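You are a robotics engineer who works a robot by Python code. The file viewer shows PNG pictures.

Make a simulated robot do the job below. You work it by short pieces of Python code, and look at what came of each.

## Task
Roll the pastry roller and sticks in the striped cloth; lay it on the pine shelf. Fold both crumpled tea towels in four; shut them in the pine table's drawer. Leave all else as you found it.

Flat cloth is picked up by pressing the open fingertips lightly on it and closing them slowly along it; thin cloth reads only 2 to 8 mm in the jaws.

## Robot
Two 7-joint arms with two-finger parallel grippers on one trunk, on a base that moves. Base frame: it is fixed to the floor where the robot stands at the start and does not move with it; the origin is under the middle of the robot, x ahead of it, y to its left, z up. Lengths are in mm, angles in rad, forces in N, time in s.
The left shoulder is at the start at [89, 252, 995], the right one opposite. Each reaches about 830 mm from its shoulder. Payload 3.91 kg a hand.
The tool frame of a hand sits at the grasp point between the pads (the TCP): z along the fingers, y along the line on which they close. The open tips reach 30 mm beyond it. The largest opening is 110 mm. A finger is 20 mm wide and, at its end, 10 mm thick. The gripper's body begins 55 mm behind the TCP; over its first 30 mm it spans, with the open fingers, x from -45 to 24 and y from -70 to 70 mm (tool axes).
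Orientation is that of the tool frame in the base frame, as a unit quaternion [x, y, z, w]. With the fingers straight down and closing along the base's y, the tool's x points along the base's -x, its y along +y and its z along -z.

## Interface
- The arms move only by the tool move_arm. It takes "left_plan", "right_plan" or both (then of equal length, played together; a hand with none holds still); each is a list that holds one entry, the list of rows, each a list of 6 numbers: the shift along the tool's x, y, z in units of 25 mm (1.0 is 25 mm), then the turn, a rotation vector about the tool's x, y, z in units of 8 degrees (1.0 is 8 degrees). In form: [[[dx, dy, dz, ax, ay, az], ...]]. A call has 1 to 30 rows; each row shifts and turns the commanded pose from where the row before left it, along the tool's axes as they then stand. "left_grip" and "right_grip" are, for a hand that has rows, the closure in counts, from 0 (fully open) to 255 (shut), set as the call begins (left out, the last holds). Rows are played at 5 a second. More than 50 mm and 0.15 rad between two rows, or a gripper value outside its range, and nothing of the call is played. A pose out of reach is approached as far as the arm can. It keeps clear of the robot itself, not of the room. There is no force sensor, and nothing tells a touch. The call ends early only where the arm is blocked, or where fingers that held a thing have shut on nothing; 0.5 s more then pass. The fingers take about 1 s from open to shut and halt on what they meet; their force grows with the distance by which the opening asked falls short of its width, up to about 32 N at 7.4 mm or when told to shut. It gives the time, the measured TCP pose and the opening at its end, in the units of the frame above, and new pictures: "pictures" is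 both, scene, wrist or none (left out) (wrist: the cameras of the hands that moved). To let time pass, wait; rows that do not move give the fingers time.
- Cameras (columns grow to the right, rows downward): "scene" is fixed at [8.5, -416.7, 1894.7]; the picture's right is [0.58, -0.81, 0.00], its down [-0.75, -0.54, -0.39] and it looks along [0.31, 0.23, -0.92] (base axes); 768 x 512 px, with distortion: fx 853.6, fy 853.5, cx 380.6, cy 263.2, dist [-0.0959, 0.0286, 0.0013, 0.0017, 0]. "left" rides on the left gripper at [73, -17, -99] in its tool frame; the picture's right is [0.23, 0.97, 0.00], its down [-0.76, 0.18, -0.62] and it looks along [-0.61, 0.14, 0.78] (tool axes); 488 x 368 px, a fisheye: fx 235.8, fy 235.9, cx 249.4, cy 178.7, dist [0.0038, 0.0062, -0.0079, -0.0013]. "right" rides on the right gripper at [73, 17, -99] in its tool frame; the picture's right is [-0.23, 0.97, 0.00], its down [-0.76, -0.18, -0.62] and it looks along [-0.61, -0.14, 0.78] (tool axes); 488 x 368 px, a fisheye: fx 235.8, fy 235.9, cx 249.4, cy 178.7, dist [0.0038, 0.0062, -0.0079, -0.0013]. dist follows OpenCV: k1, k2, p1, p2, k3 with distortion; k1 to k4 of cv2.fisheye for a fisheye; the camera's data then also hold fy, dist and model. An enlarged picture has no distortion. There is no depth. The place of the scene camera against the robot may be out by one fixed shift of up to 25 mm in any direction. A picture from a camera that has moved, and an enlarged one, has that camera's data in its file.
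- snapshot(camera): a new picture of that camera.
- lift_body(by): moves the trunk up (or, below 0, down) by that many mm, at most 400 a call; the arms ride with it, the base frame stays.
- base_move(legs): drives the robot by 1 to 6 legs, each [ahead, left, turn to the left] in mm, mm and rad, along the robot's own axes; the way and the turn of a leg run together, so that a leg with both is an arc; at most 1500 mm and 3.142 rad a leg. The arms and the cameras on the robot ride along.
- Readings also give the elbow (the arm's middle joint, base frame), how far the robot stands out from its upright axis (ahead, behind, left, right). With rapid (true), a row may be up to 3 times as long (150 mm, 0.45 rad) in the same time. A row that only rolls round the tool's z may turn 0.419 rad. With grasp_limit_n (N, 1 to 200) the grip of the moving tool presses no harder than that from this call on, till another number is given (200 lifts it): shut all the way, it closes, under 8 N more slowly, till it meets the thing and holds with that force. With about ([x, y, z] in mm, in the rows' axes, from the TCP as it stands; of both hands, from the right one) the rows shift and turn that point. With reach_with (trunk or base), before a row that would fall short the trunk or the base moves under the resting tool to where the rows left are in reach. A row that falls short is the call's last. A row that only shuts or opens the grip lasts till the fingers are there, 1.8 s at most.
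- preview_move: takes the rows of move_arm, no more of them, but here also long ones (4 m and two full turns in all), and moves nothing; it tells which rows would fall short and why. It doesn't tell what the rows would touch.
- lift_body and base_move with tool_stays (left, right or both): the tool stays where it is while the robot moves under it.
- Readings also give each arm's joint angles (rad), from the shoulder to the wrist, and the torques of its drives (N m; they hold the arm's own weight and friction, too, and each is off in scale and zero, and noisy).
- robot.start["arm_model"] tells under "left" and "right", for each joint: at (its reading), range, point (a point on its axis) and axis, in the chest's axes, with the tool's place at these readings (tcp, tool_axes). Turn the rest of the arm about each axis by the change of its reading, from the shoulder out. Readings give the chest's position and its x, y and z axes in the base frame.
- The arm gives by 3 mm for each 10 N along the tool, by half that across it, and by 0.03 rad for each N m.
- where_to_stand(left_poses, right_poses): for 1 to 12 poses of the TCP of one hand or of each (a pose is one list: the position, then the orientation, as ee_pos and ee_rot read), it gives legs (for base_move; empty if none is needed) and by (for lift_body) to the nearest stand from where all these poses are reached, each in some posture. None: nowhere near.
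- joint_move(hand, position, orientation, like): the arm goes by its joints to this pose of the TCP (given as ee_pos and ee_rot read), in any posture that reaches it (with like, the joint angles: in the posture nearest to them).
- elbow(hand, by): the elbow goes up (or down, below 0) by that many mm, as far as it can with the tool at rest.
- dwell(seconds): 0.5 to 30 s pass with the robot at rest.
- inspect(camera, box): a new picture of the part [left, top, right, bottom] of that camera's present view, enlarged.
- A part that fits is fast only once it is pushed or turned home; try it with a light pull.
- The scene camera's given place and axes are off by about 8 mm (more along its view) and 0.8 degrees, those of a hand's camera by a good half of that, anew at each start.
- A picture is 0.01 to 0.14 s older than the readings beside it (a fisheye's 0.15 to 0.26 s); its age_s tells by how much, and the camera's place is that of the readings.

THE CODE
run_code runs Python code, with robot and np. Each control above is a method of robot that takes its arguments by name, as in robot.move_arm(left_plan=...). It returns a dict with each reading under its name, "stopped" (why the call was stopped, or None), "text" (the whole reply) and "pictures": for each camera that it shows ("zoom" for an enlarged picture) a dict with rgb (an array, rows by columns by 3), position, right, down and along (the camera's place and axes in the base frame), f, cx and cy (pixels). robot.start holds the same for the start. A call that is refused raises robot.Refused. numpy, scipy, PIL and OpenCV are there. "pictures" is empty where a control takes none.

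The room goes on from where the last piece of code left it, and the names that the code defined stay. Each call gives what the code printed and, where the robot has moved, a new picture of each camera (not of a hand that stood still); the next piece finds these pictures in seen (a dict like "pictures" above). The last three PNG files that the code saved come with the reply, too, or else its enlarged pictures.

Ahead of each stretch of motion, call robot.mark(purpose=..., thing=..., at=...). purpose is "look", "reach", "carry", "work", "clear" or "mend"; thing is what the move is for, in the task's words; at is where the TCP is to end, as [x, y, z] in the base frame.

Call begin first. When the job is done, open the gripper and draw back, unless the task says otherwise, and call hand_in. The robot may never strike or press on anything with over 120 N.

Request:
begin()

```text
The code runs in /workdir/runs/start0.
t: 0.0
left_ee_pos: [433.1, 25.2, 999.2]
left_ee_rot: [-0.003, 1.0, 0.001, 0.001]
left_width: 110.0
left_joint angles: [2.623, 0.309, -1.466, 1.756, -1.129, 1.716, -1.634]
left_joint torques: [16.44, 1.79, 8.38, -2.48, 0.01, -0.08, 0.09]
left_elbow: [384.9, 325.0, 1131.9]
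right_ee_pos: [373.4, -467.2, 1003.0]
right_ee_rot: [-0.001, 1.0, 0.0, -0.003]
right_width: 110.0
right_joint angles: [0.796, 1.84, 0.264, 1.951, -1.143, 1.864, -2.686]
right_joint torques: [5.62, 15.0, 8.05, -3.5, -0.01, 0.09, -0.02]
right_elbow: [101.1, -571.0, 1094.1]
trunk travel left (down, up): [-254.0, 260.0]
robot x, y, heading: [1.3, -0.8, -0.003]
stands out: [480.0, 320.0, 380.0, 640.0]
chest position: [72.6, 0.1, 1007.0]
chest axes: [[0.8091, 0.0, -0.5876], [0.0, 1.0, 0.0], [0.5876, 0.0, 0.8091]]
at 0 s; pictures: scene, right, left
```

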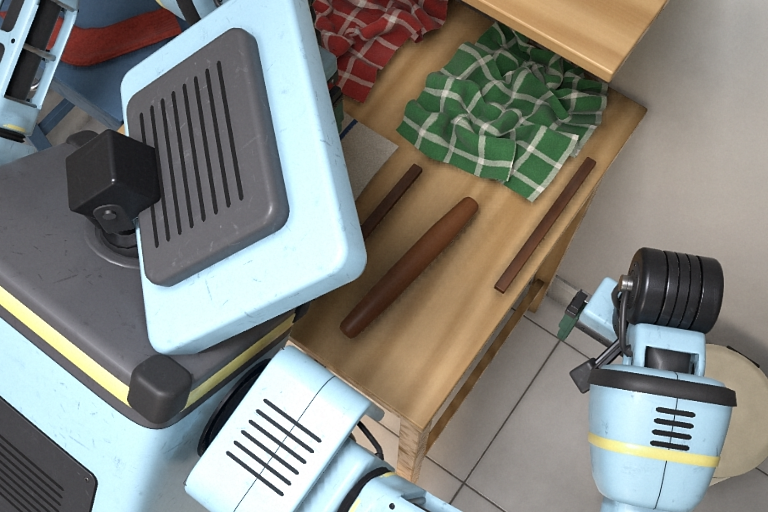

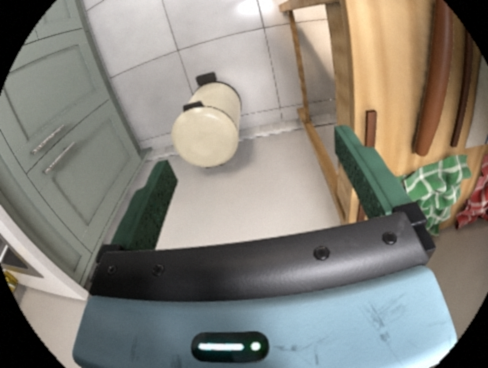

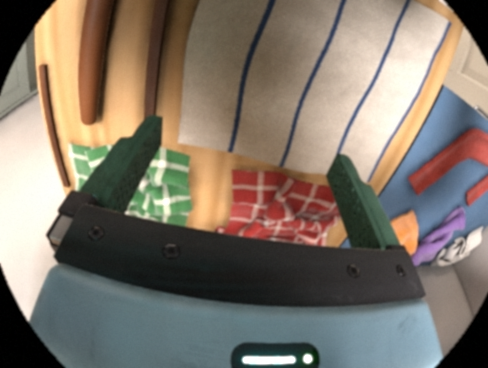

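```python
import json, os
from PIL import Image
s=robot.start
print(s.keys())
for k,v in s.items():
    if k=='pictures':
        for c,p in v.items():
            print(c,{kk:(vv if kk!='rgb' else vv.shape) for kk,vv in p.items()})
    else: print(k,v)
print(os.getcwd(), os.listdir('.'))
print([m for m in dir(robot) if not m.startswith('_')])
for c in ['scene','left','right']:
    im=Image.fromarray(s['pictures'][c]['rgb']); im=im.resize((im.width*2,im.height*2),Image.LANCZOS); im.save(f'start_{c}.png')
```

```text
dict_keys(['stopped', 'text', 't', 'left_ee_pos', 'left_ee_rot', 'left_width', 'left_joint angles', 'left_joint torques', 'left_elbow', 'right_ee_pos', 'right_ee_rot', 'right_width', 'right_joint angles', 'right_joint torques', 'right_elbow', 'trunk travel left (down, up)', 'robot x, y, heading', 'stands out', 'chest position', 'chest axes', 'pictures', 'arm_model'])
stopped None
text t: 0.0
left_ee_pos: [433.1, 25.2, 999.2]
left_ee_rot: [-0.003, 1.0, 0.001, 0.001]
left_width: 110.0
left_joint angles: [2.623, 0.309, -1.466, 1.756, -1.129, 1.716, -1.634]
left_joint torques: [16.44, 1.79, 8.38, -2.48, 0.01, -0.08, 0.09]
left_elbow: [384.9, 325.0, 1131.9]
right_ee_pos: [373.4, -467.2, 1003.0]
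right_ee_rot: [-0.001, 1.0, 0.0, -0.003]
right_width: 110.0
right_joint angles: [0.796, 1.84, 0.264, 1.951, -1.143, 1.864, -2.686]
right_joint torques: [5.62, 15.0, 8.05, -3.5, -0.01, 0.09, -0.02]
right_elbow: [101.1, -571.0, 1094.1]
trunk travel left (down, up): [-254.0, 260.0]
robot x, y, heading: [1.3, -0.8, -0.003]
stands out: [480.0, 320.0, 380.0, 640.0]
chest position: [72.6, 0.1, 1007.0]
chest axes: [[0.8091, 0.0, -0.5876], [0.0, 1.0, 0.0], [0.5876, 0.0, 0.8091]]
t 0.0
left_ee_pos [433.1, 25.2, 999.2]
left_ee_rot [-0.003, 1.0, 0.001, 0.001]
left_width 110.0
left_joint angles [2.623, 0.309, -1.466, 1.756, -1.129, 1.716, -1.634]
left_joint torques [16.44, 1.79, 8.38, -2.48, 0.01, -0.08, 0.09]
left_elbow [384.9, 325.0, 1131.9]
right_ee_pos [373.4, -467.2, 1003.0]
right_ee_rot [-0.001, 1.0, 0.0, -0.003]
right_width 110.0
right_joint angles [0.796, 1.84, 0.264, 1.951, -1.143, 1.864, -2.686]
right_joint torques [5.62, 15.0, 8.05, -3.5, -0.01, 0.09, -0.02]
right_elbow [101.1, -571.0, 1094.1]
trunk travel left (down, up) [-254.0, 260.0]
robot x, y, heading [1.3, -0.8, -0.003]
stands out [480.0, 320.0, 380.0, 640.0]
chest position [72.6, 0.1, 1007.0]
chest axes [[0.8091, 0.0, -0.5876], [0.0, 1.0, 0.0], [0.5876, 0.0, 0.8091]]
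scene {'position': array([   8.5, -416.7, 1894.7]), 'right': array([ 0.5835, -0.8121,  0.    ]), 'down': array([-0.749 , -0.5381, -0.3865]), 'along': array([ 0.3139,  0.2255, -0.9223]), 'f': 853.6, 'cx': 380.6, 'cy': 263.2, 'fy': 853.5, 'dist': array([-0.0959,  0.0286,  0.0013,  0.0017,  0.    ]), 'model': 'radial', 'age_s': 0.123, 'rgb': (512, 768, 3)}
right {'position': array([ 300.9, -450.9, 1102.9]), 'right': array([ 0.2257,  0.9742, -0.0016]), 'down': array([ 0.7663, -0.1766,  0.6177]), 'along': array([ 0.6015, -0.1406, -0.7864]), 'f': 235.8, 'cx': 249.4, 'cy': 178.7, 'fy': 235.9, 'dist': array([ 0.0038,  0.0062, -0.0079, -0.0013]), 'model': 'fisheye', 'age_s': 0.219, 'rgb': (368, 488, 3)}
left {'position': array([ 359.9,    8. , 1098.4]), 'right': array([-2.336e-01,  9.723e-01,  4.000e-04]), 'down': array([0.7589, 0.1821, 0.6252]), 'along': array([ 0.6079,  0.1463, -0.7804]), 'f': 235.8, 'cx': 249.4, 'cy': 178.7, 'fy': 235.9, 'dist': array([ 0.0038,  0.0062, -0.0079, -0.0013]), 'model': 'fisheye', 'age_s': 0.23, 'rgb': (368, 488, 3)}
arm_model {'left': {'at': [2.62253, 0.30857, -1.4652, 1.75563, -1.12905, 1.71653, -1.6338], 'range': [[-1.15192, 2.96706], [-0.40143, 2.56563], [-2.56563, 2.56563], [0.03491, 2.51327], [-2.86234, 2.86234], [-2.00713, 2.00713], [-3.00197, 3.00197]], 'point': [[20.0, 182.0, 0.0], [20.0, 252.0, 0.0], [67.2, 282.3, 82.6], [179.1, 324.6, 284.7], [190.4, 231.3, 326.3], [184.3, 25.1, 359.1], [216.7, 25.2, 314.7]], 'axis': [[0.0, -1.0, 0.0], [-0.8683, 0.0, 0.4961], [-0.4727, -0.3037, -0.8273], [0.8793, -0.1003, -0.4656], [0.0295, 0.9871, -0.1571], [0.8057, 0.0696, 0.5882], [-0.5896, -0.001, 0.8077]], 'slides': [False, False, False, False, False, False, False], 'tcp': [296.3, 25.3, 205.7], 'tool_axes': [[-0.8077, -0.0065, -0.5896], [-0.0058, 1.0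, -0.0031], [0.5896, 0.001, -0.8077]]}, 'right': {'at': [0.7957, 1.8387, 0.26354, 1.95128, -1.14406, 1.86384, -2.68624], 'range': [[-1.15192, 2.96706], [-0.40143, 2.56563], [-2.56563, 2.56563], [0.03491, 2.51327], [-2.86234, 2.86234], [-2.00713, 2.00713], [-3.00197, 3.00197]], 'point': [[20.0, -182.0, 0.0], [20.0, -252.0, 0.0], [1.1, -348.3, 18.5], [-28.1, -570.9, 87.6], [24.4, -555.5, 174.7], [135.3, -467.3, 328.2], [167.3, -467.3, 283.4]], 'axis': [[0.0, -1.0, 0.0], [-0.6998, 0.0, -0.7143], [-0.1891, -0.9643, 0.1853], [-0.8473, 0.2556, 0.4655], [0.531, 0.4221, 0.7348], [-0.3586, 0.8976, -0.2565], [0.5816, -0.0001, -0.8135]], 'slides': [False, False, False, False, False, False, False], 'tcp': [245.8, -467.3, 173.6], 'tool_axes': [[-0.8135, -0.0013, -0.5816], [-0.001, 1.0, -0.0008], [0.5816, -0.0001, -0.8135]]}}
/workdir/runs/start0 ['now.json', '.link', '.new', '.mark', '.shown', 'printed.txt', 'pics']
['Refused', 'start']
at 0 s; pictures: start_scene.png, start_left.png, start_right.png
```

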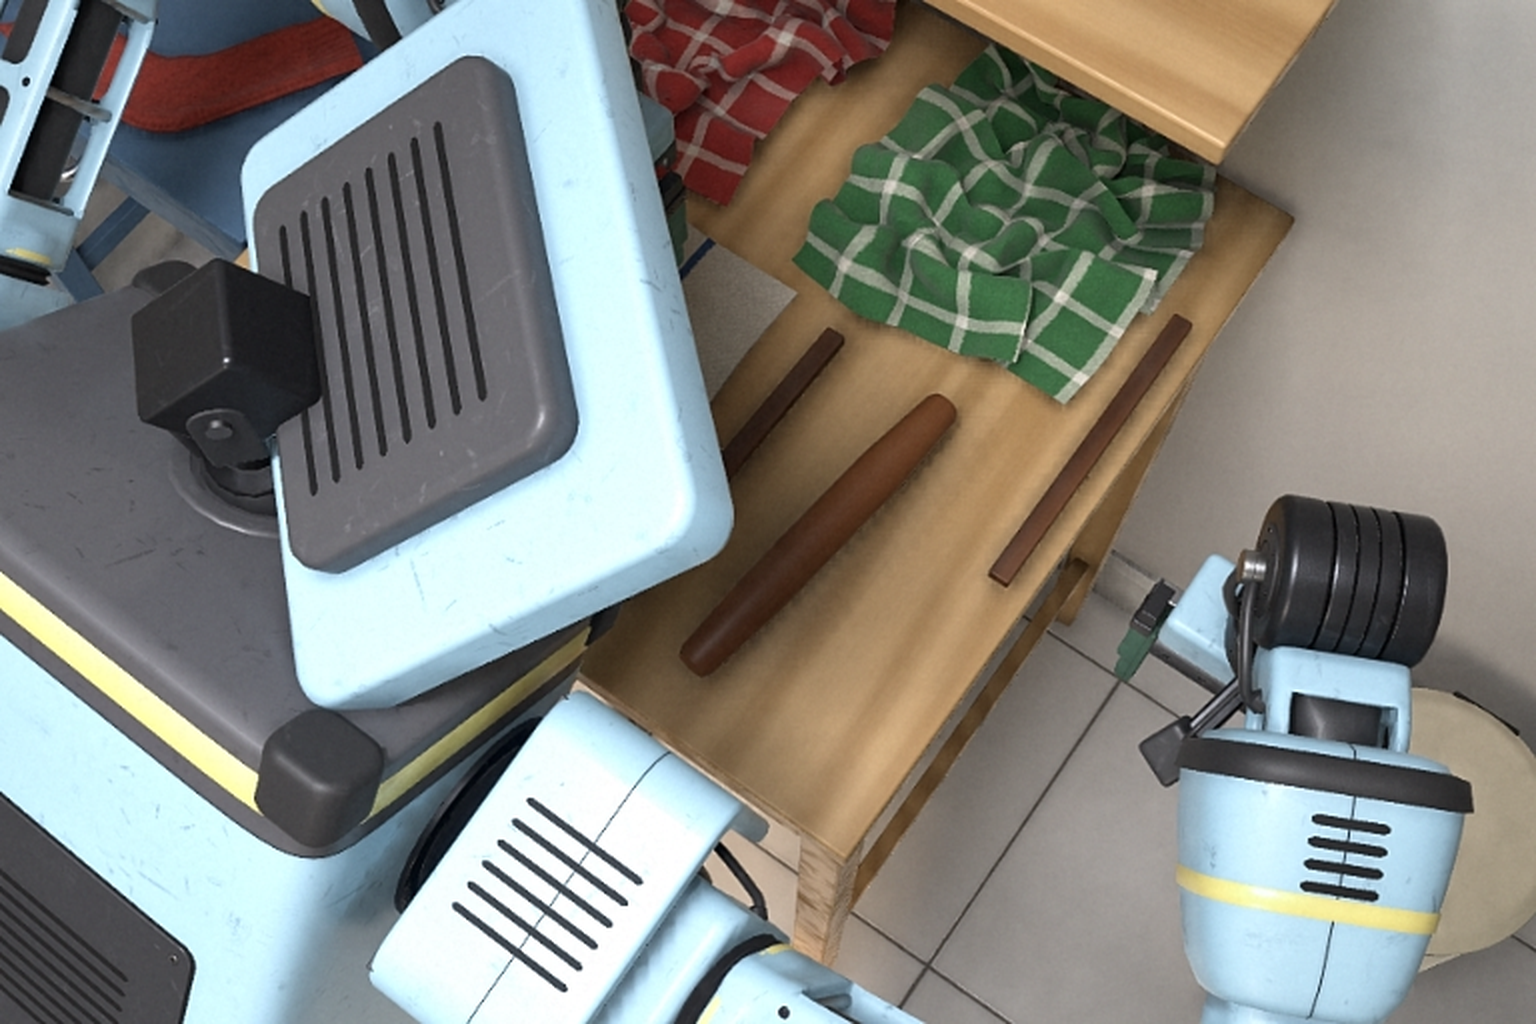

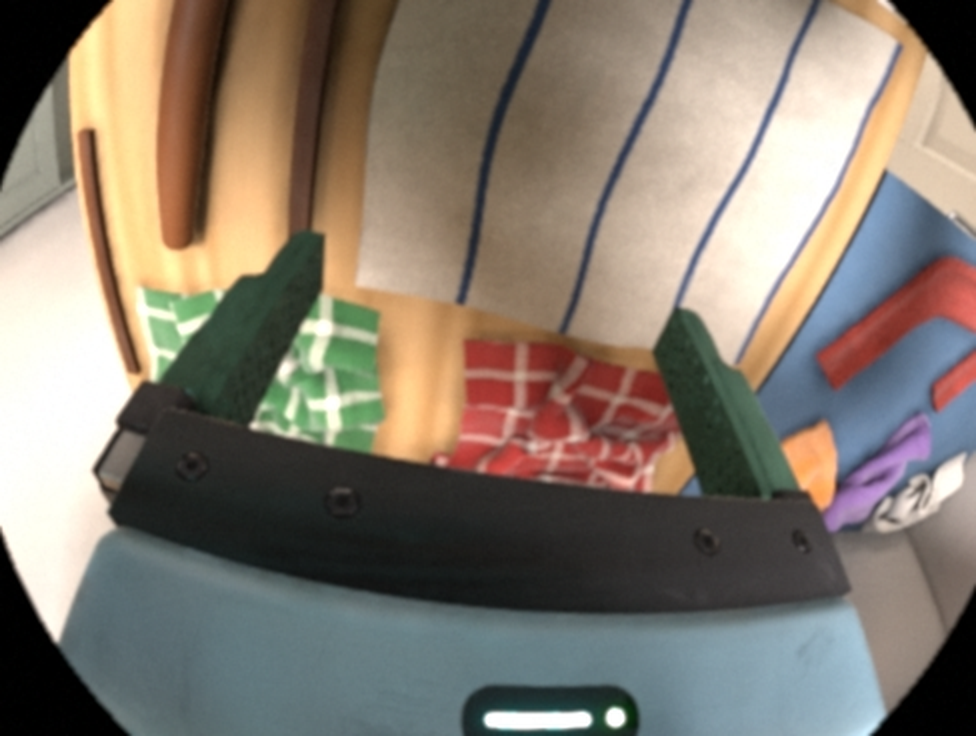

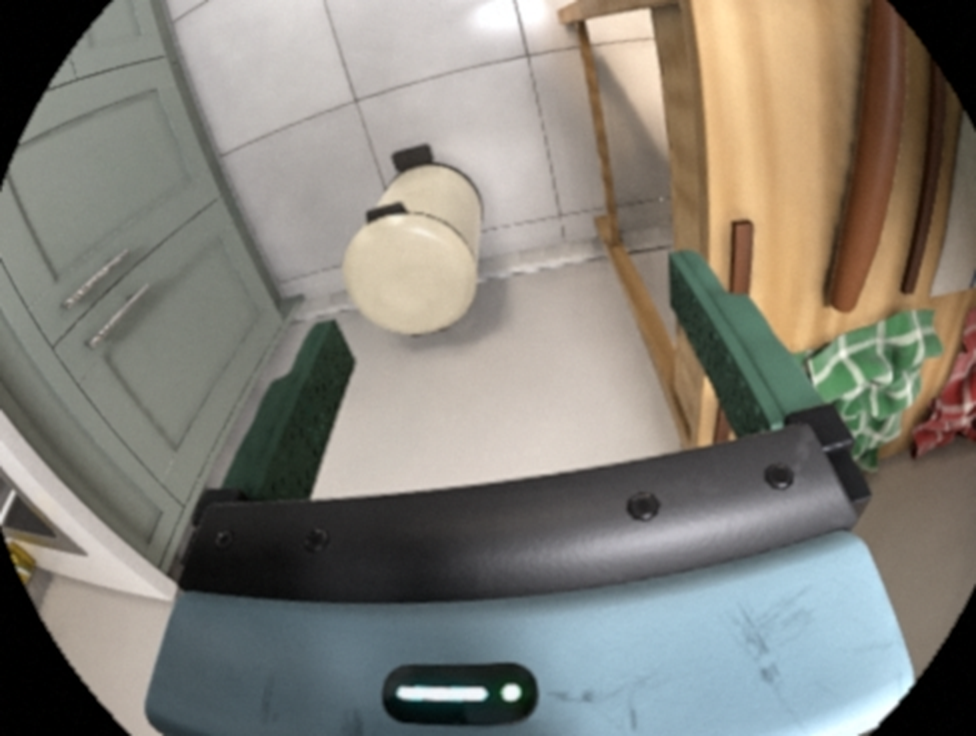

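```python
import cv2
from scipy.spatial.transform import Rotation as Rot
def camR(p): return np.array([p['right'],p['down'],p['along']],float)
def camK(p): return np.array([[p['f'],0,p['cx']],[0,p.get('fy',p['f']),p['cy']],[0,0,1.]])
def ray(p,uv):
    uv=np.atleast_2d(np.array(uv,float))
    m=p.get('model',None)
    if m=='fisheye':
        x=(uv[:,0]-p['cx'])/p['f']; y=(uv[:,1]-p['cy'])/p['fy']
        td=np.hypot(x,y); k=p['dist']; t=td.copy()
        for _ in range(20):
            f=t*(1+k[0]*t**2+k[1]*t**4+k[2]*t**6+k[3]*t**8)-td
            df=1+3*k[0]*t**2+5*k[1]*t**4+7*k[2]*t**6+9*k[3]*t**8
            t=t-f/df
        s=np.sin(t)/np.maximum(td,1e-9)
        d=np.stack([x*s,y*s,np.cos(t)],1)
    elif m=='radial':
        n=cv2.undistortPoints(uv.reshape(-1,1,2),camK(p),np.array(p['dist'],float)).reshape(-1,2)
        d=np.c_[n,np.ones(len(n))]
    else:
        d=np.c_[(uv[:,0]-p['cx'])/p['f'],(uv[:,1]-p['cy'])/p.get('fy',p['f']),np.ones(len(uv))]
    d=d@camR(p); return d/np.linalg.norm(d,axis=1,keepdims=True)
def proj(p,P):
    P=np.atleast_2d(np.array(P,float)); c=(P-np.array(p['position']))@camR(p).T
    m=p.get('model',None)
    if m=='fisheye':
        r=np.hypot(c[:,0],c[:,1]); t=np.arctan2(r,c[:,2]); k=p['dist']
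        td=t*(1+k[0]*t**2+k[1]*t**4+k[2]*t**6+k[3]*t**8); s=td/np.maximum(r,1e-9)
        x=c[:,0]*s; y=c[:,1]*s
        x[t>1.35]=1e3
    else:
        z=np.maximum(c[:,2],1e-6); x=c[:,0]/z; y=c[:,1]/z
        if m=='radial':
            k=p['dist']; r2=x*x+y*y; g=1+k[0]*r2+k[1]*r2**2+k[4]*r2**3
            x,y=x*g+2*k[2]*x*y+k[3]*(r2+2*x*x), y*g+k[2]*(r2+2*y*y)+2*k[3]*x*y
    return np.stack([x*p['f']+p['cx'],y*p.get('fy',p['f'])+p['cy']],1)
def onz(p,uv,z):
    d=ray(p,uv); o=np.array(p['position'],float); t=(z-o[2])/d[:,2]; return o+d*t[:,None]
def onplane(p,uv,ax,val):
    d=ray(p,uv); o=np.array(p['position'],float); t=(val-o[ax])/d[:,ax]; return o+d*t[:,None]
def tri(*obs):
    A=np.zeros((3,3)); b=np.zeros(3); L=[]
    for p,uv in obs:
        d=ray(p,uv)[0]; o=np.array(p['position'],float); M=np.eye(3)-np.outer(d,d); A+=M; b+=M@o; L.append((M,o))
    X=np.linalg.solve(A,b); return X.round(1),[round(float(np.linalg.norm(M@(X-o))),1) for M,o in L]
def ortho(p,z,xr=(100,900),yr=(-450,550),s=1.0,grid=50,name=None):
    xs=np.arange(xr[1],xr[0],-1/s); ys=np.arange(yr[1],yr[0],-1/s)
    Y,X=np.meshgrid(ys,xs); P=np.stack([X.ravel(),Y.ravel(),np.full(X.size,z)],1)
    uv=proj(p,P).reshape(X.shape+(2,)).astype(np.float32)
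    im=cv2.remap(p['rgb'],uv[...,0],uv[...,1],cv2.INTER_CUBIC)
    im=np.ascontiguousarray(im)
    if grid:
        ov=im.copy()
        for x in range(int(np.ceil(xr[0]/grid)*grid),int(xr[1])+1,grid):
            r=int(round((xr[1]-x)*s)); cv2.line(ov,(0,r),(im.shape[1],r),(0,255,255),1)
        for y in range(int(np.ceil(yr[0]/grid)*grid),int(yr[1])+1,grid):
            c=int(round((yr[1]-y)*s)); cv2.line(ov,(c,0),(c,im.shape[0]),(0,255,255),1)
        im=cv2.addWeighted(ov,0.3,im,0.7,0)
        for x in range(int(np.ceil(xr[0]/grid)*grid),int(xr[1])+1,grid):
            r=int(round((xr[1]-x)*s)); cv2.putText(im,str(x),(2,r-2),0,0.4,(255,255,0),1)
        for y in range(int(np.ceil(yr[0]/grid)*grid),int(yr[1])+1,grid):
            c=int(round((yr[1]-y)*s)); cv2.putText(im,str(y),(c+2,12),0,0.4,(255,255,0),1)
    if name: Image.fromarray(im).save(name)
    return im
S0,L0,R0=[robot.start['pictures'][c] for c in ('scene','left','right')]
h=lambda a,b:(a/2-0.25,b/2-0.25)
print('roller far end',tri((S0,h(944,400)),(L0,h(177,246)),(R0,h(843,308))))
print('stick1 far end',tri((S0,h(836,332)),(R0,h(908,291))))
print('stick2 near end',tri((S0,h(998,578)),(L0,h(87,130)),(R0,h(742,222))))
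print('stick2 far end',tri((S0,h(1183,317)),(L0,h(134,371))))
print('cloth corner',tri((S0,h(796,293)),(L0,h(357,286)),(R0,h(932,297))))
print('red corner',tri((S0,h(727,205)),(L0,h(465,340))))
print('green corner',tri((S0,h(793,259)),(L0,h(378,310)),(R0,h(933,310))))
print('green corner2',tri((S0,h(1064,403)),(L0,h(139,288))))
```

```text
roller far end (array([ 531.4, -201.8,  816.2]), [1.6, 0.3, 1.8])
stick1 far end (array([ 538.6, -103.7,  801.7]), [1.1, 1.1])
stick2 near end (array([ 445.5, -303.5,  801.8]), [1.2, 1.1, 2.3])
stick2 far end (array([ 698. , -303.6,  801.1]), [0.3, 0.3])
cloth corner (array([552.3, -57.6, 797.8]), [3.1, 1.5, 3.3])
red corner (array([589.7,  33.8, 785.8]), [1.7, 1.7])
green corner (array([576.2, -39.1, 791.7]), [1.2, 1.8, 2.8])
green corner2 (array([ 589.8, -268.3,  797.2]), [1.7, 1.7])
at 0 s; pictures: none, as the robot has not moved
```

```python
ZT=795
ortho(S0,ZT,name='o_s.png'); ortho(L0,ZT,name='o_l.png'); ortho(R0,ZT,name='o_r.png');
```

```text
at 0 s; pictures: o_s.png, o_l.png, o_r.png
```

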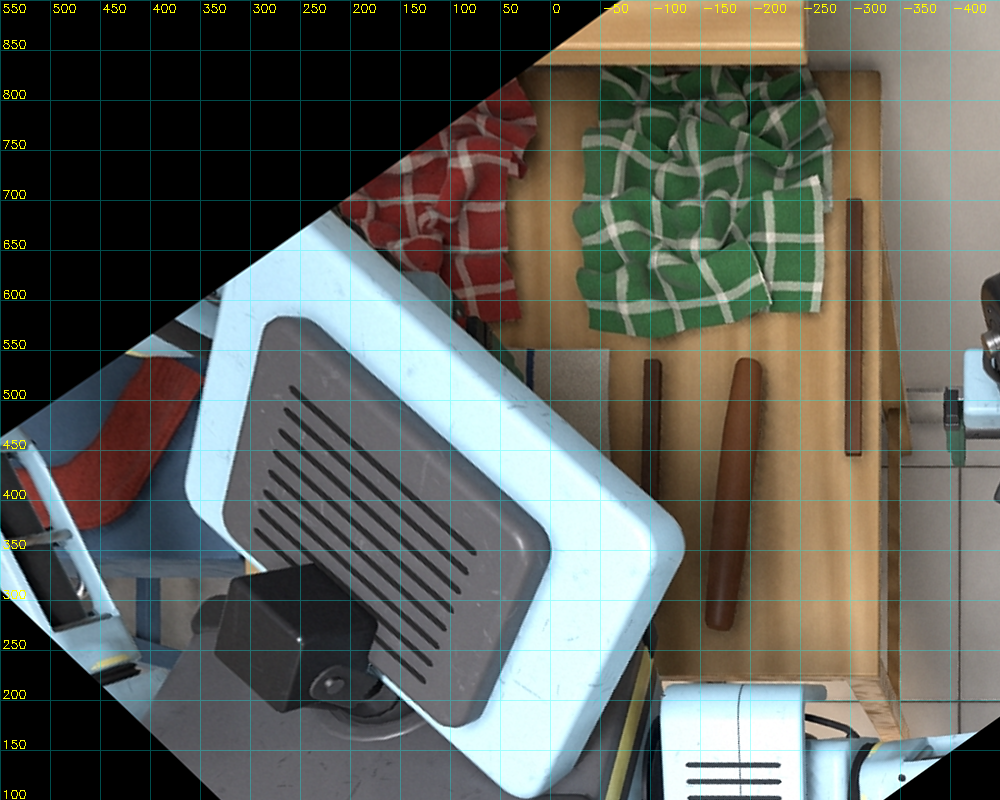

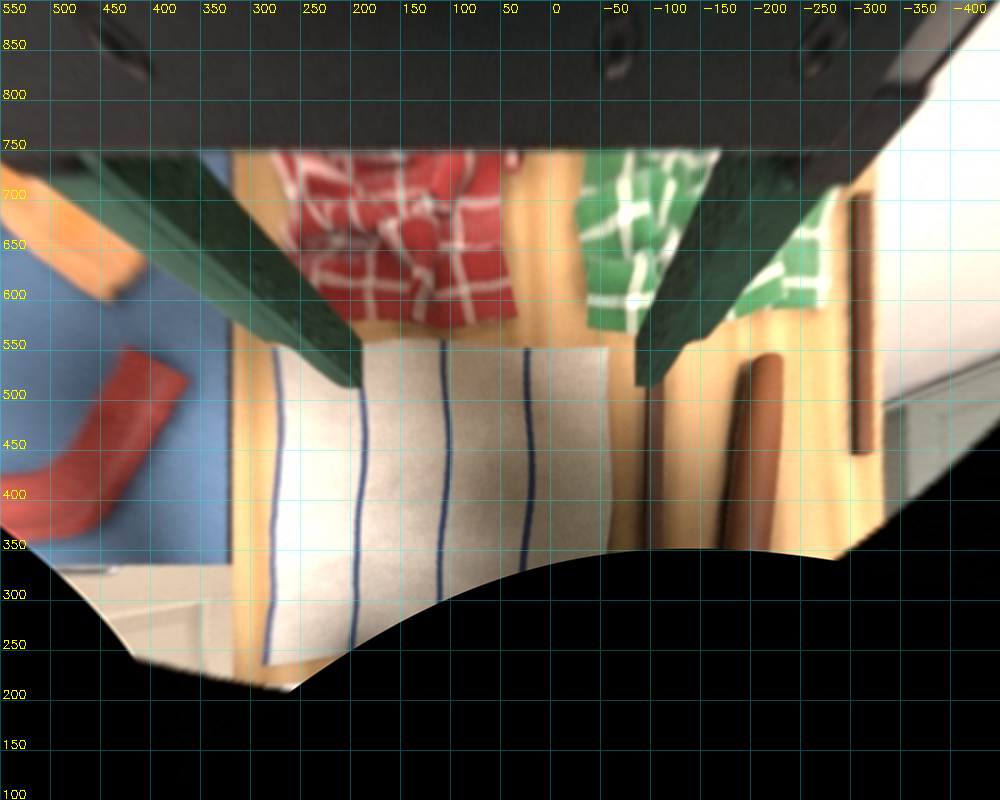

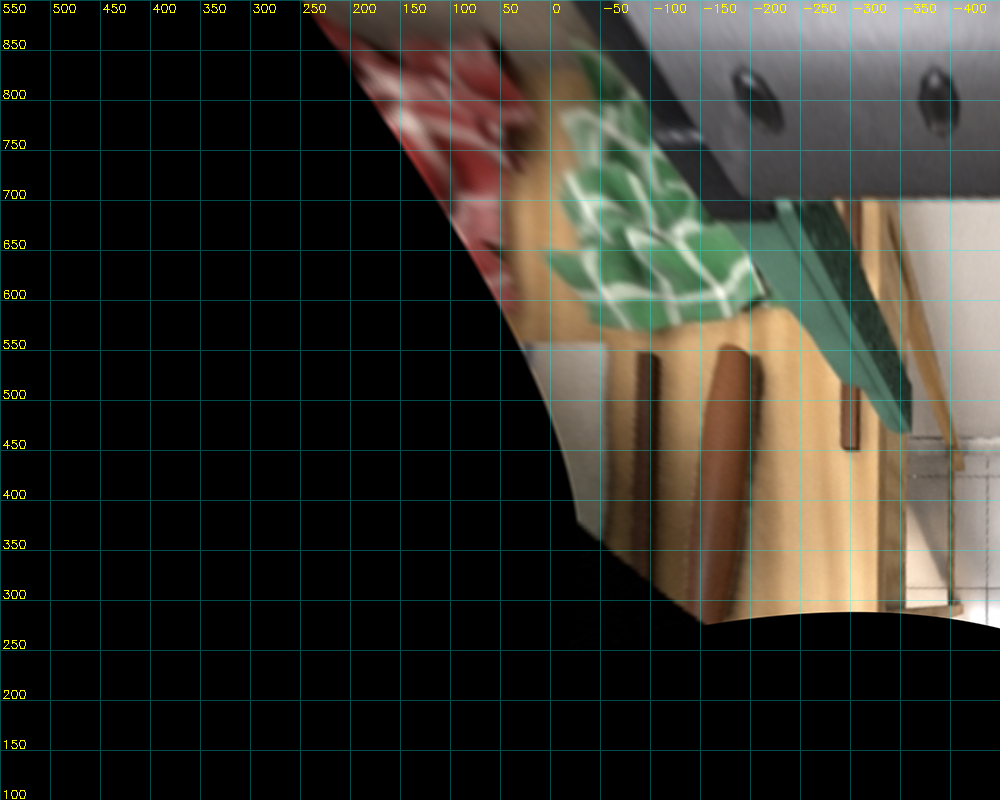

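```python
def zoom(cam,box,name=None):
    r=robot.inspect(camera=cam,box=[int(b) for b in box]); p=r['pictures']['zoom']
    if name: Image.fromarray(p['rgb']).save(name)
    return p
Zg=zoom('scene',[385,0,665,210],'z_green.png')
print({k:(v if k!='rgb' else v.shape) for k,v in Zg.items()})
Zr=zoom('scene',[290,0,470,135],'z_red.png')
Zf=zoom('scene',[250,300,530,510],'z_front.png')
```

```text
{'position': array([   8.5, -416.7, 1894.7]), 'right': array([ 0.5835, -0.8121,  0.    ]), 'down': array([-0.749 , -0.5381, -0.3865]), 'along': array([ 0.3139,  0.2255, -0.9223]), 'f': 2030.2, 'cx': 34.5, 'cy': 638.5, 'age_s': 0.123, 'rgb': (512, 768, 3)}
at 0 s; pictures: z_green.png, z_red.png, z_front.png
```

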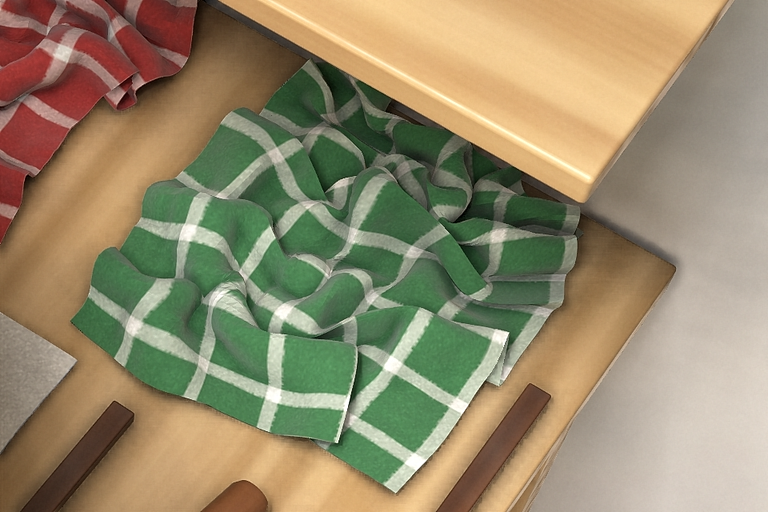

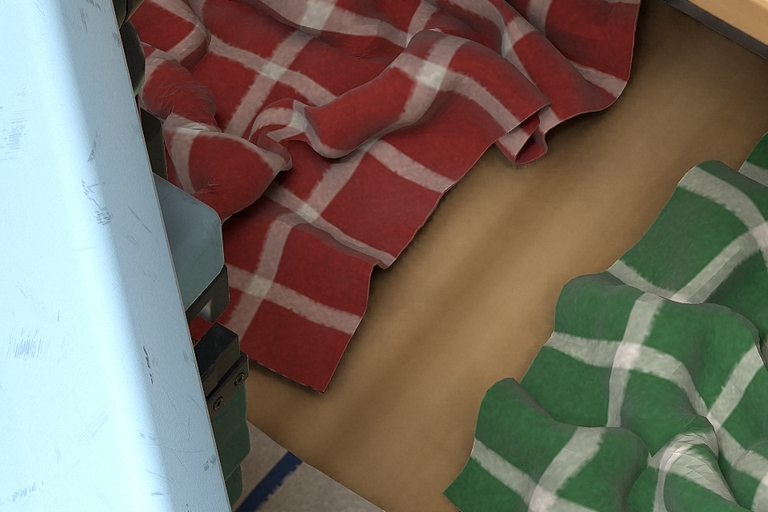

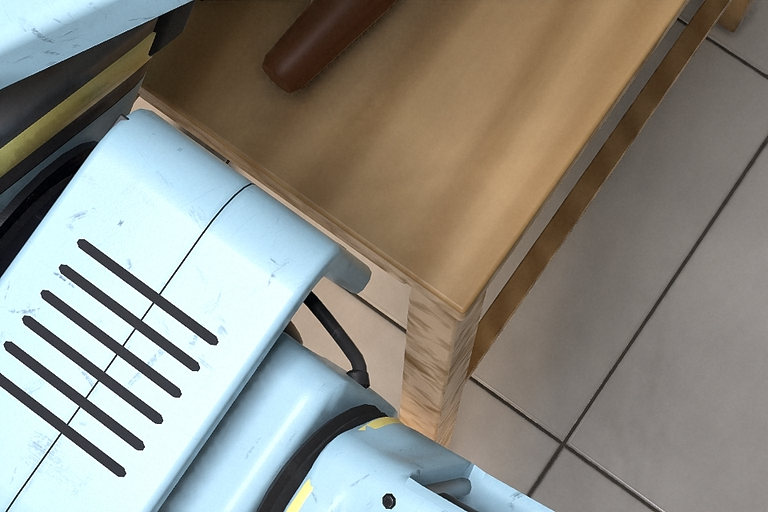

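```python
Zs=zoom('scene',[330,140,610,350],'z_items.png')
Zl=zoom('left',[20,0,220,200],'z_l.png')
Zr1=zoom('right',[330,0,488,200],'z_r.png')
for p in (Zs,Zl,Zr1): print(p['f'],p['cx'],p['cy'],p['rgb'].shape,p['along'])
```

```text
2065.2 165.7 300.8 (512, 768, 3) [ 0.3139  0.2255 -0.9223]
213.9 458.6 458.6 (488, 488, 3) [ 0.6079  0.1463 -0.7804]
213.3 30.4 457.3 (488, 488, 3) [ 0.6015 -0.1406 -0.7864]
at 0 s; pictures: z_items.png, z_l.png, z_r.png
```

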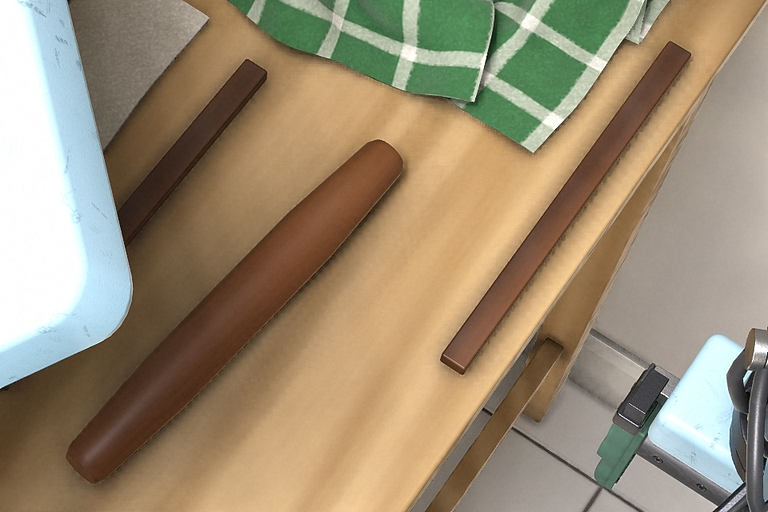

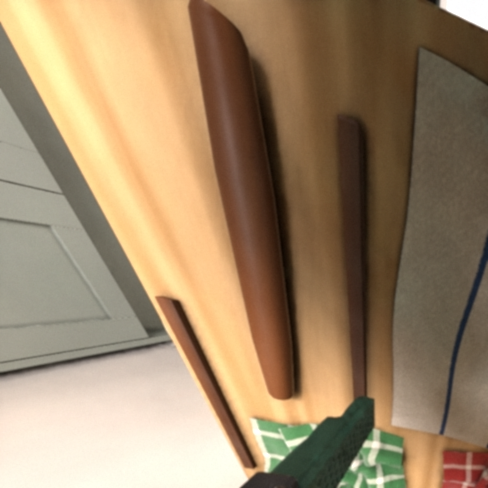

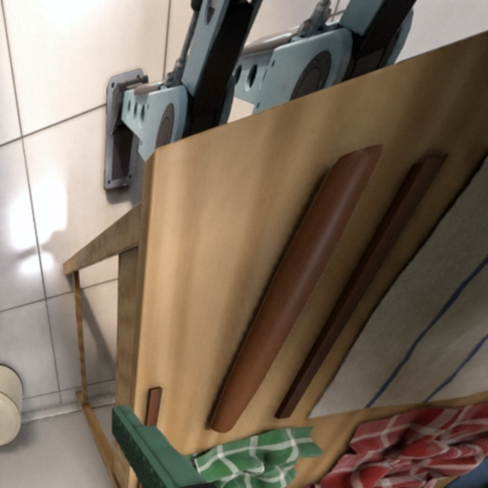

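```python
print('stick2 near top-left corner',tri((Zs,(441.5,356)),(Zl,(173,299)),(Zr1,(161,387))))
print('stick2 near top-right corner',tri((Zs,(464,368)),(Zl,(156,296)),(Zr1,(149,389))))
for z in (801,):
  print('stick2 top corners',onz(Zs,[(441.5,356),(464,368),(670,41),(691,54)],z).round(1))
  print('stick1 top corners',onz(Zs,[(246,59),(267,72)],z).round(1), onz(Zl,[(337,114),(358,117)],z).round(1), onz(Zr1,[(423,156),(447,154)],z).round(1))
# stick thickness
a=onz(Zs,[(464,368)],801)[0]
for t in (4,5,6,7,8,10): print(t,proj(Zs,[a-[0,0,t]]).round(1))
print('roller near end',tri((Zs,(86,466)),(Zl,(213,22)),(Zr1,(360,158))))
print('roller far end',tri((Zs,(386,156)),(Zl,(281,392)),(Zr1,(221,425))))
print('roller width mid',onz(Zs,[(218,279),(266,320)],812).round(1))
print('cloth near right',onz(Zl,[(419,47)],796).round(1),' far right',tri((Zs,(210,18)),(Zl,(392,427)),(Zr1,(310,418))))
print('table near right corner',tri((Zf,(463,315)),(Zr1,(155,148))))
ZlA=zoom('left',[60,0,470,250],'z_l.png')
ZrA=zoom('right',[300,100,488,368],'z_r.png')
ortho(ZlA,796,xr=(150,800),yr=(-350,400),s=1.3,name='o_l.png');
```

```text
stick2 near top-left corner (array([ 444.6, -296.5,  804.4]), [1.4, 1.4, 2.7])
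stick2 near top-right corner (array([ 445.1, -311.8,  804.7]), [1.1, 0.7, 1.6])
stick2 top corners [[ 444.5 -296.3  801. ]
 [ 445.8 -310.6  801. ]
 [ 697.8 -297.9  801. ]
 [ 697.4 -312.8  801. ]]
stick1 top corners [[ 537.6  -96.3  801. ]
 [ 537.6 -111.7  801. ]] [[ 279.7 -108.4  801. ]
 [ 277.3  -92.6  801. ]] [[ 289.  -105.4  801. ]
 [ 292.3  -86.5  801. ]]
4 [[463.1 370.5]]
5 [[462.9 371.1]]
6 [[462.6 371.8]]
7 [[462.4 372.4]]
8 [[462.2 373. ]]
10 [[461.7 374.3]]
roller near end (array([ 272.7, -174.3,  818.7]), [3.0, 4.1, 6.7])
roller far end (array([ 526.3, -202.7,  812.9]), [0.6, 0.8, 0.7])
roller width mid [[ 405.4 -168.4  812. ]
 [ 400.6 -205.   812. ]]
cloth near right [[236.5 -50.6 796. ]]  far right (array([554.3, -57.4, 797. ]), [4.7, 2.8, 2.4])
table near right corner (array([ 227.9, -325.3,  786.7]), [3.5, 3.5])
at 0 s; pictures: z_l.png, z_r.png, o_l.png
```

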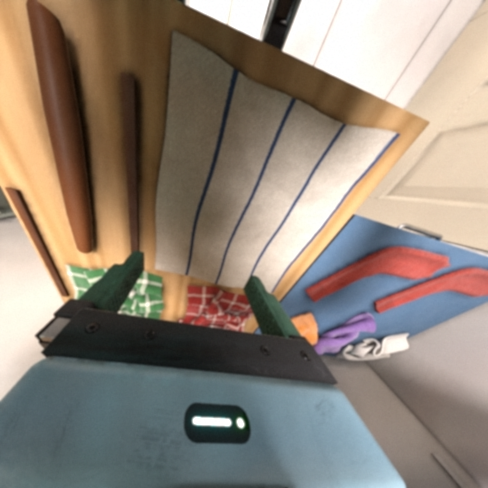

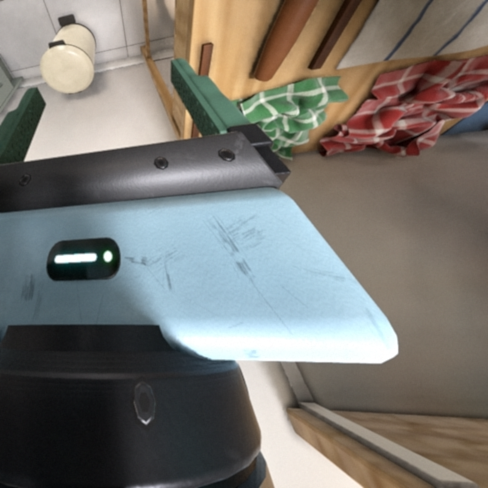

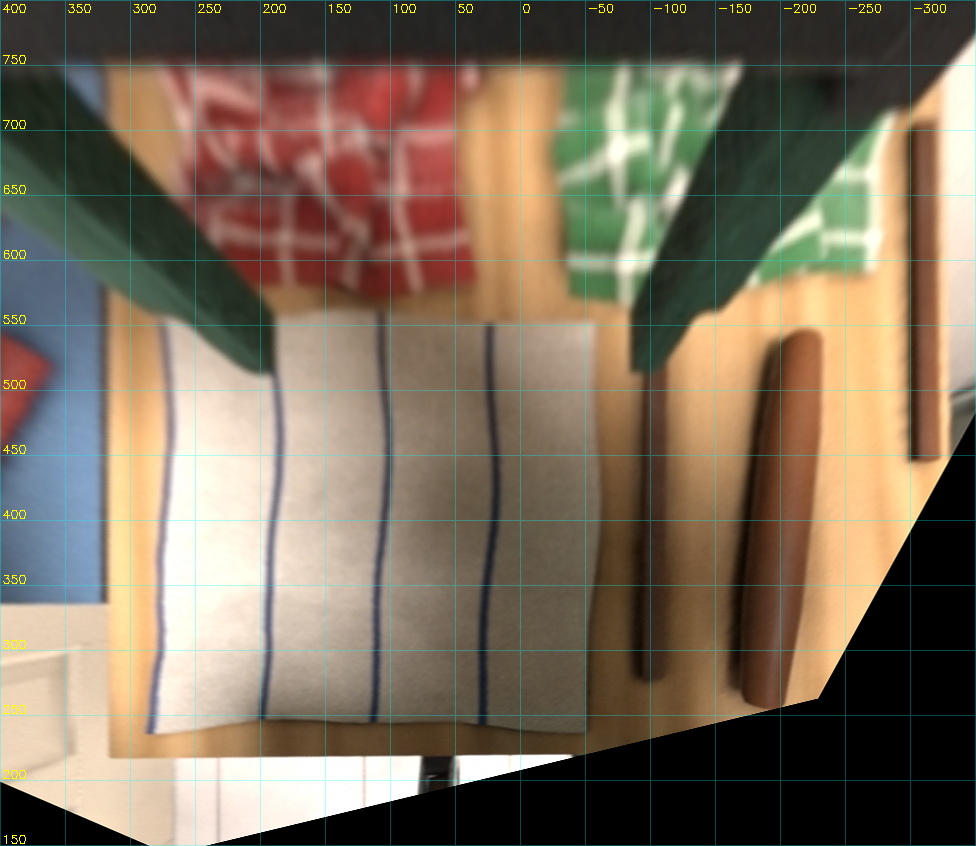

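```python
print('shelf back right lower corner on wall',onplane(ZrA,[(289,408),(488,418),(347,488)],0,835).round(1))
Zr2=zoom('right',[250,200,488,368],'z_r.png')
Zl2=zoom('left',[250,200,488,368],'z_l.png')
Zl3=zoom('left',[0,200,240,368],'z_l3.png')
```

```text
shelf back right lower corner on wall [[ 835.  -308.2 1168.5]
 [ 835.   -90.8 1167.7]
 [ 835.  -282.  1215.2]]
at 0 s; pictures: z_r.png, z_l.png, z_l3.png
```

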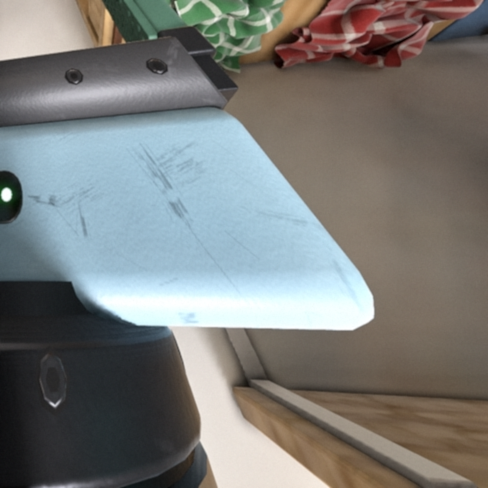

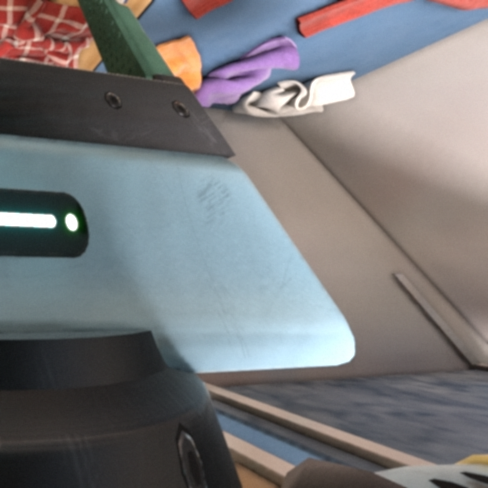

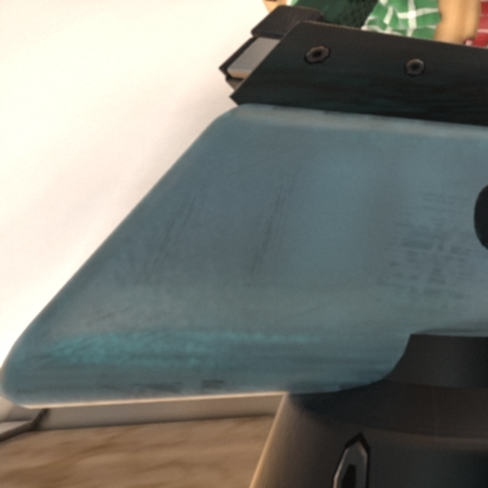

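```python
from scipy.spatial.transform import Slerp
from scipy.ndimage import uniform_filter1d
D=np.pi/180
RDOWN=Rot.from_matrix(np.array([[-1,0,0],[0,1,0],[0,0,-1.]]))
def ori(yaw=0,roll=0,pitch=0,yaw2=0):
    """yaw about the fingers' vertical; roll>0: hand body leans to +y; pitch>0: fingers point ahead (+x); yaw2 turns the whole"""
    return Rot.from_euler('z',yaw2*D)*Rot.from_euler('x',-roll*D)*Rot.from_euler('y',-pitch*D)*Rot.from_euler('z',yaw*D)*RDOWN
def cnt(w): return int(round(np.clip(255*(1-w/110.),0,255)))
last=robot.start
cmd={h_:(np.array(last[h_+'_ee_pos'],float),Rot.from_quat(last[h_+'_ee_rot'])) for h_ in ('left','right')}
def meas(h_,r=None):
    r=r or last; return np.array(r[h_+'_ee_pos'],float),Rot.from_quat(r[h_+'_ee_rot'])
def sync(*hs):
    for h_ in (hs or ('left','right')): cmd[h_]=meas(h_)
def rows_from(start,poses):
    p,R=start; out=[]
    for q,Q in poses:
        d=R.inv().apply(q-p)/25.; a=(R.inv()*Q).as_rotvec()/(8*D)
        out.append([float(x) for x in np.r_[d,a]]); p,R=q,Q
    return out
def traj(wps,v=200,w=0.68,smooth=0.3,start=None):
    """wps: {hand:[(p,R) or None,...]}; v scalar or per-segment list -> {hand:[(p,R)...]} sampled at 0.2 s"""
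    start=start or cmd
    hs=list(wps); n=len(wps[hs[0]]); W={}
    for h_ in hs:
        L=[start[h_]]
        for x in wps[h_]:
            if x is None: L.append(L[-1])
            else: L.append((np.array(x[0],float) if x[0] is not None else L[-1][0], x[1] if x[1] is not None else L[-1][1]))
        W[h_]=L
    vs=list(v) if np.ndim(v) else [v]*n
    T=[0]
    for i in range(n):
        dt=0.02
        for h_ in hs:
            dt=max(dt,np.linalg.norm(W[h_][i+1][0]-W[h_][i][0])/vs[i],(W[h_][i][1].inv()*W[h_][i+1][1]).magnitude()/w)
        T.append(T[-1]+dt)
    T=np.array(T); N=max(1,int(np.ceil((T[-1]+smooth)/0.2-1e-6))); T*= (N*0.2-smooth)/T[-1]
    t=np.arange(-50,N*20+51)*0.01; tt=np.clip(t-smooth/2,0,T[-1]); out={}
    k=max(1,int(round(smooth/0.01))|1)
    for h_ in hs:
        P=np.stack([np.interp(tt,T,[x[0][j] for x in W[h_]]) for j in range(3)],1)
        Q=Slerp(T,Rot.concatenate([x[1] for x in W[h_]]))(tt).as_quat()
        for i in range(1,len(Q)):
            if Q[i]@Q[i-1]<0: Q[i]*=-1
        P=uniform_filter1d(P,k,axis=0,mode='nearest'); Q=uniform_filter1d(Q,k,axis=0,mode='nearest')
        out[h_]=[(P[50+20*i],Rot.from_quat(Q[50+20*i])) for i in range(1,N+1)]; out[h_][-1]=W[h_][-1]
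    return out
def show(r=None,hs=('left','right')):
    r=r or last
    for h_ in hs:
        p,R=meas(h_,r)
        print(f"  {h_}: pos {p.round(1)} err {(p-cmd[h_][0]).round(1)} rot err {np.round((R*cmd[h_][1].inv()).as_rotvec()/D,1)} w {r[h_+'_width']} elbow {r[h_+'_elbow']}\n     q {r[h_+'_joint angles']} tq {r[h_+'_joint torques']}")
    print('  t',r['t'],'stopped',r['stopped'],'chest',r['chest position'],'base',r['robot x, y, heading'])
class Stop(Exception): pass
def play(tr,grip=None,quiet=False,**kw):
    global last
    hs=list(tr); N=len(tr[hs[0]]); nc=int(np.ceil(N/30)); per=int(np.ceil(N/nc))
    for c in range(nc):
        a=dict(kw)
        for h_ in hs:
            seg=tr[h_][c*per:(c+1)*per]; a[h_+'_plan']=[rows_from(cmd[h_],seg)]
            if c==0 and grip and h_ in grip: a[h_+'_grip']=cnt(grip[h_])
        if c<nc-1: a.pop('pictures',None)
        r=robot.move_arm(**a); last=r
        for h_ in hs: cmd[h_]=tr[h_][c*per:(c+1)*per][-1]
        if r['stopped']:
            show(r,hs); print(r['text'][-600:]); sync(*hs); raise Stop(r['stopped'])
    if not quiet: show(r,hs)
    return r
def go(left=None,right=None,v=200,w=0.68,smooth=0.3,grip=None,**kw):
    wps={h_:x for h_,x in (('left',left),('right',right)) if x is not None}
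    return play(traj(wps,v,w,smooth),grip,**kw)
def jaw(grip,n=1,**kw):
    return play({h_:[cmd[h_]]*n for h_ in grip},grip,**kw)
def prev(left=None,right=None):
    a={}
    for h_,x in (('left',left),('right',right)):
        if x is not None: a[h_+'_plan']=[rows_from(cmd[h_],[(np.array(p,float),R) for p,R in x])]
    try:
        r=robot.preview_move(**a); print(r['text']); return r
    except robot.Refused as e: print('refused',e)
def mark(purpose,thing,at): robot.mark(purpose=purpose,thing=thing,at=[float(x) for x in at])
r=prev(left=[((410,-102,880),ori()),((410,-102,827),ori())],right=[((545,-304,870),ori()),((545,-304,827),ori())])
print(r.keys())
def rollset(x,y,yaw):
    out=[]
    for ph in (0,-25,0,55):
        R=ori(yaw=yaw,roll=ph); out.append((np.array([x,y,818])-R.apply([0,0,22]),R))
    return out
for name,(xl,yawl,xr,yawr) in dict(a=(480,0,315,0),b=(315,0,480,0)).items():
    print(name)
    prev(left=[((xl,60,900),ori(yawl))]+[((xl,-35,826),ori(yawl))]+rollset(xl,70,yawl),right=[((xr,-150,900),ori(yawr))]+[((xr,-35,826),ori(yawr))]+rollset(xr,70,yawr))
```

```text
every row is in reach
dict_keys(['stopped', 'text', 'every row is in reach', 'pictures'])
a
right hand would fall short: row 1, 2, 3, 4, 5, 6 (row 1: the arm would meet the robot's body; short by 62.0 mm and 0.0 rad; no clear posture reaches the last pose from here; it does with the base 141.0 mm ahead and 141.0 to the left and the trunk moved by 150.0; with reach_with the robot looks for a place from which the rows are in reach)
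b
left hand would fall short: row 1, 6 (row 1: the arm would meet the robot's body; short by 21.0 mm and 0.0 rad; the last pose is in reach with the trunk moved by 50.0 mm; with reach_with the robot looks for a place from which the rows are in reach)
right hand would fall short: row 2, 3, 4, 5, 6 (row 2: joint 2 at its end (1 is at the shoulder); short by 100.0 mm and 0.0 rad; no clear posture reaches the last pose from here; it does with the base 141.0 mm ahead and 141.0 to the left and the trunk moved by 150.0; with reach_with the robot looks for a place from which the rows are in reach)
at 0 s; pictures: scene
```

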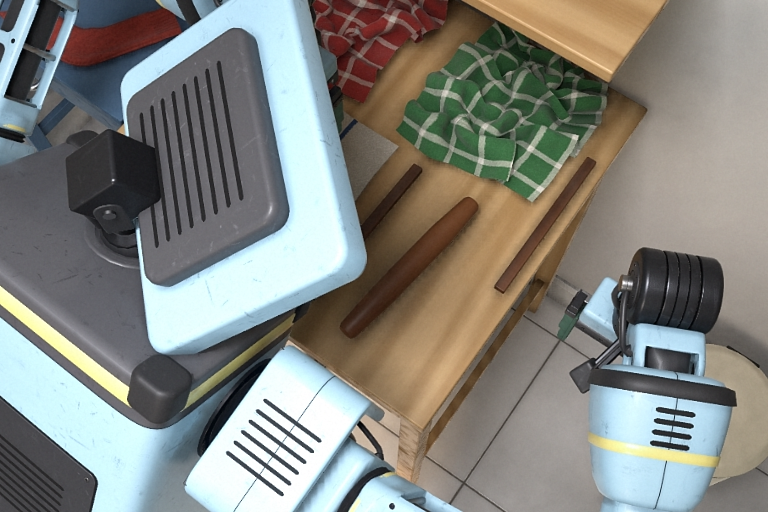

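```python
from scipy.optimize import least_squares
AM=robot.start['arm_model']
def fk(h_,q,full=False):
    m=AM[h_]; R=np.eye(3); t=np.zeros(3); pts=[]; axs=[]
    for i in range(7):
        a=np.array(m['axis'][i]); a=a/np.linalg.norm(a); p=np.array(m['point'][i])
        pts.append(R@p+t); axs.append(R@a)
        Ri=cv2.Rodrigues(a*(q[i]-m['at'][i]))[0]
        t=t+R@(p-Ri@p); R=R@Ri
    P=R@np.array(m['tcp'])+t; Q=R@np.array(m['tool_axes']).T
    return (P,Q,np.array(pts),np.array(axs)) if full else (P,Q)
def chest(r=None,shift=(0,0,0)):
    r=r or last; return np.array(r['chest position'])+shift,np.array(r['chest axes']).T
for h_ in ('left','right'):
    P,Q,pts,axs=fk(h_,np.zeros(7),True); print(h_,P.round(0),Q.round(2),pts.round(0),axs.round(2),sep='\n')
```

```text
left
[  20.  252. -830.]
[[-1.  0. -0.]
 [ 0.  1. -0.]
 [ 0. -0. -1.]]
[[  20.  182.    0.]
 [  20.  252.    0.]
 [  20.  252. -100.]
 [  50.  252. -333.]
 [  20.  252. -431.]
 [  20.  252. -640.]
 [  20.  252. -695.]]
[[ 0. -1.  0.]
 [ 1.  0. -0.]
 [ 0.  0.  1.]
 [-0. -1.  0.]
 [ 0. -0.  1.]
 [-0. -1.  0.]
 [ 0.  0.  1.]]
right
[  20. -252. -830.]
[[-1. -0. -0.]
 [-0.  1. -0.]
 [ 0. -0. -1.]]
[[  20. -182.    0.]
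 [  20. -252.    0.]
 [  20. -252. -100.]
 [  50. -252. -333.]
 [  20. -252. -431.]
 [  20. -252. -640.]
 [  20. -252. -695.]]
[[ 0. -1.  0.]
 [-1.  0.  0.]
 [-0. -0. -1.]
 [ 0. -1.  0.]
 [-0. -0. -1.]
 [ 0. -1.  0.]
 [-0. -0. -1.]]
at 0 s; pictures: none, as the robot has not moved
```

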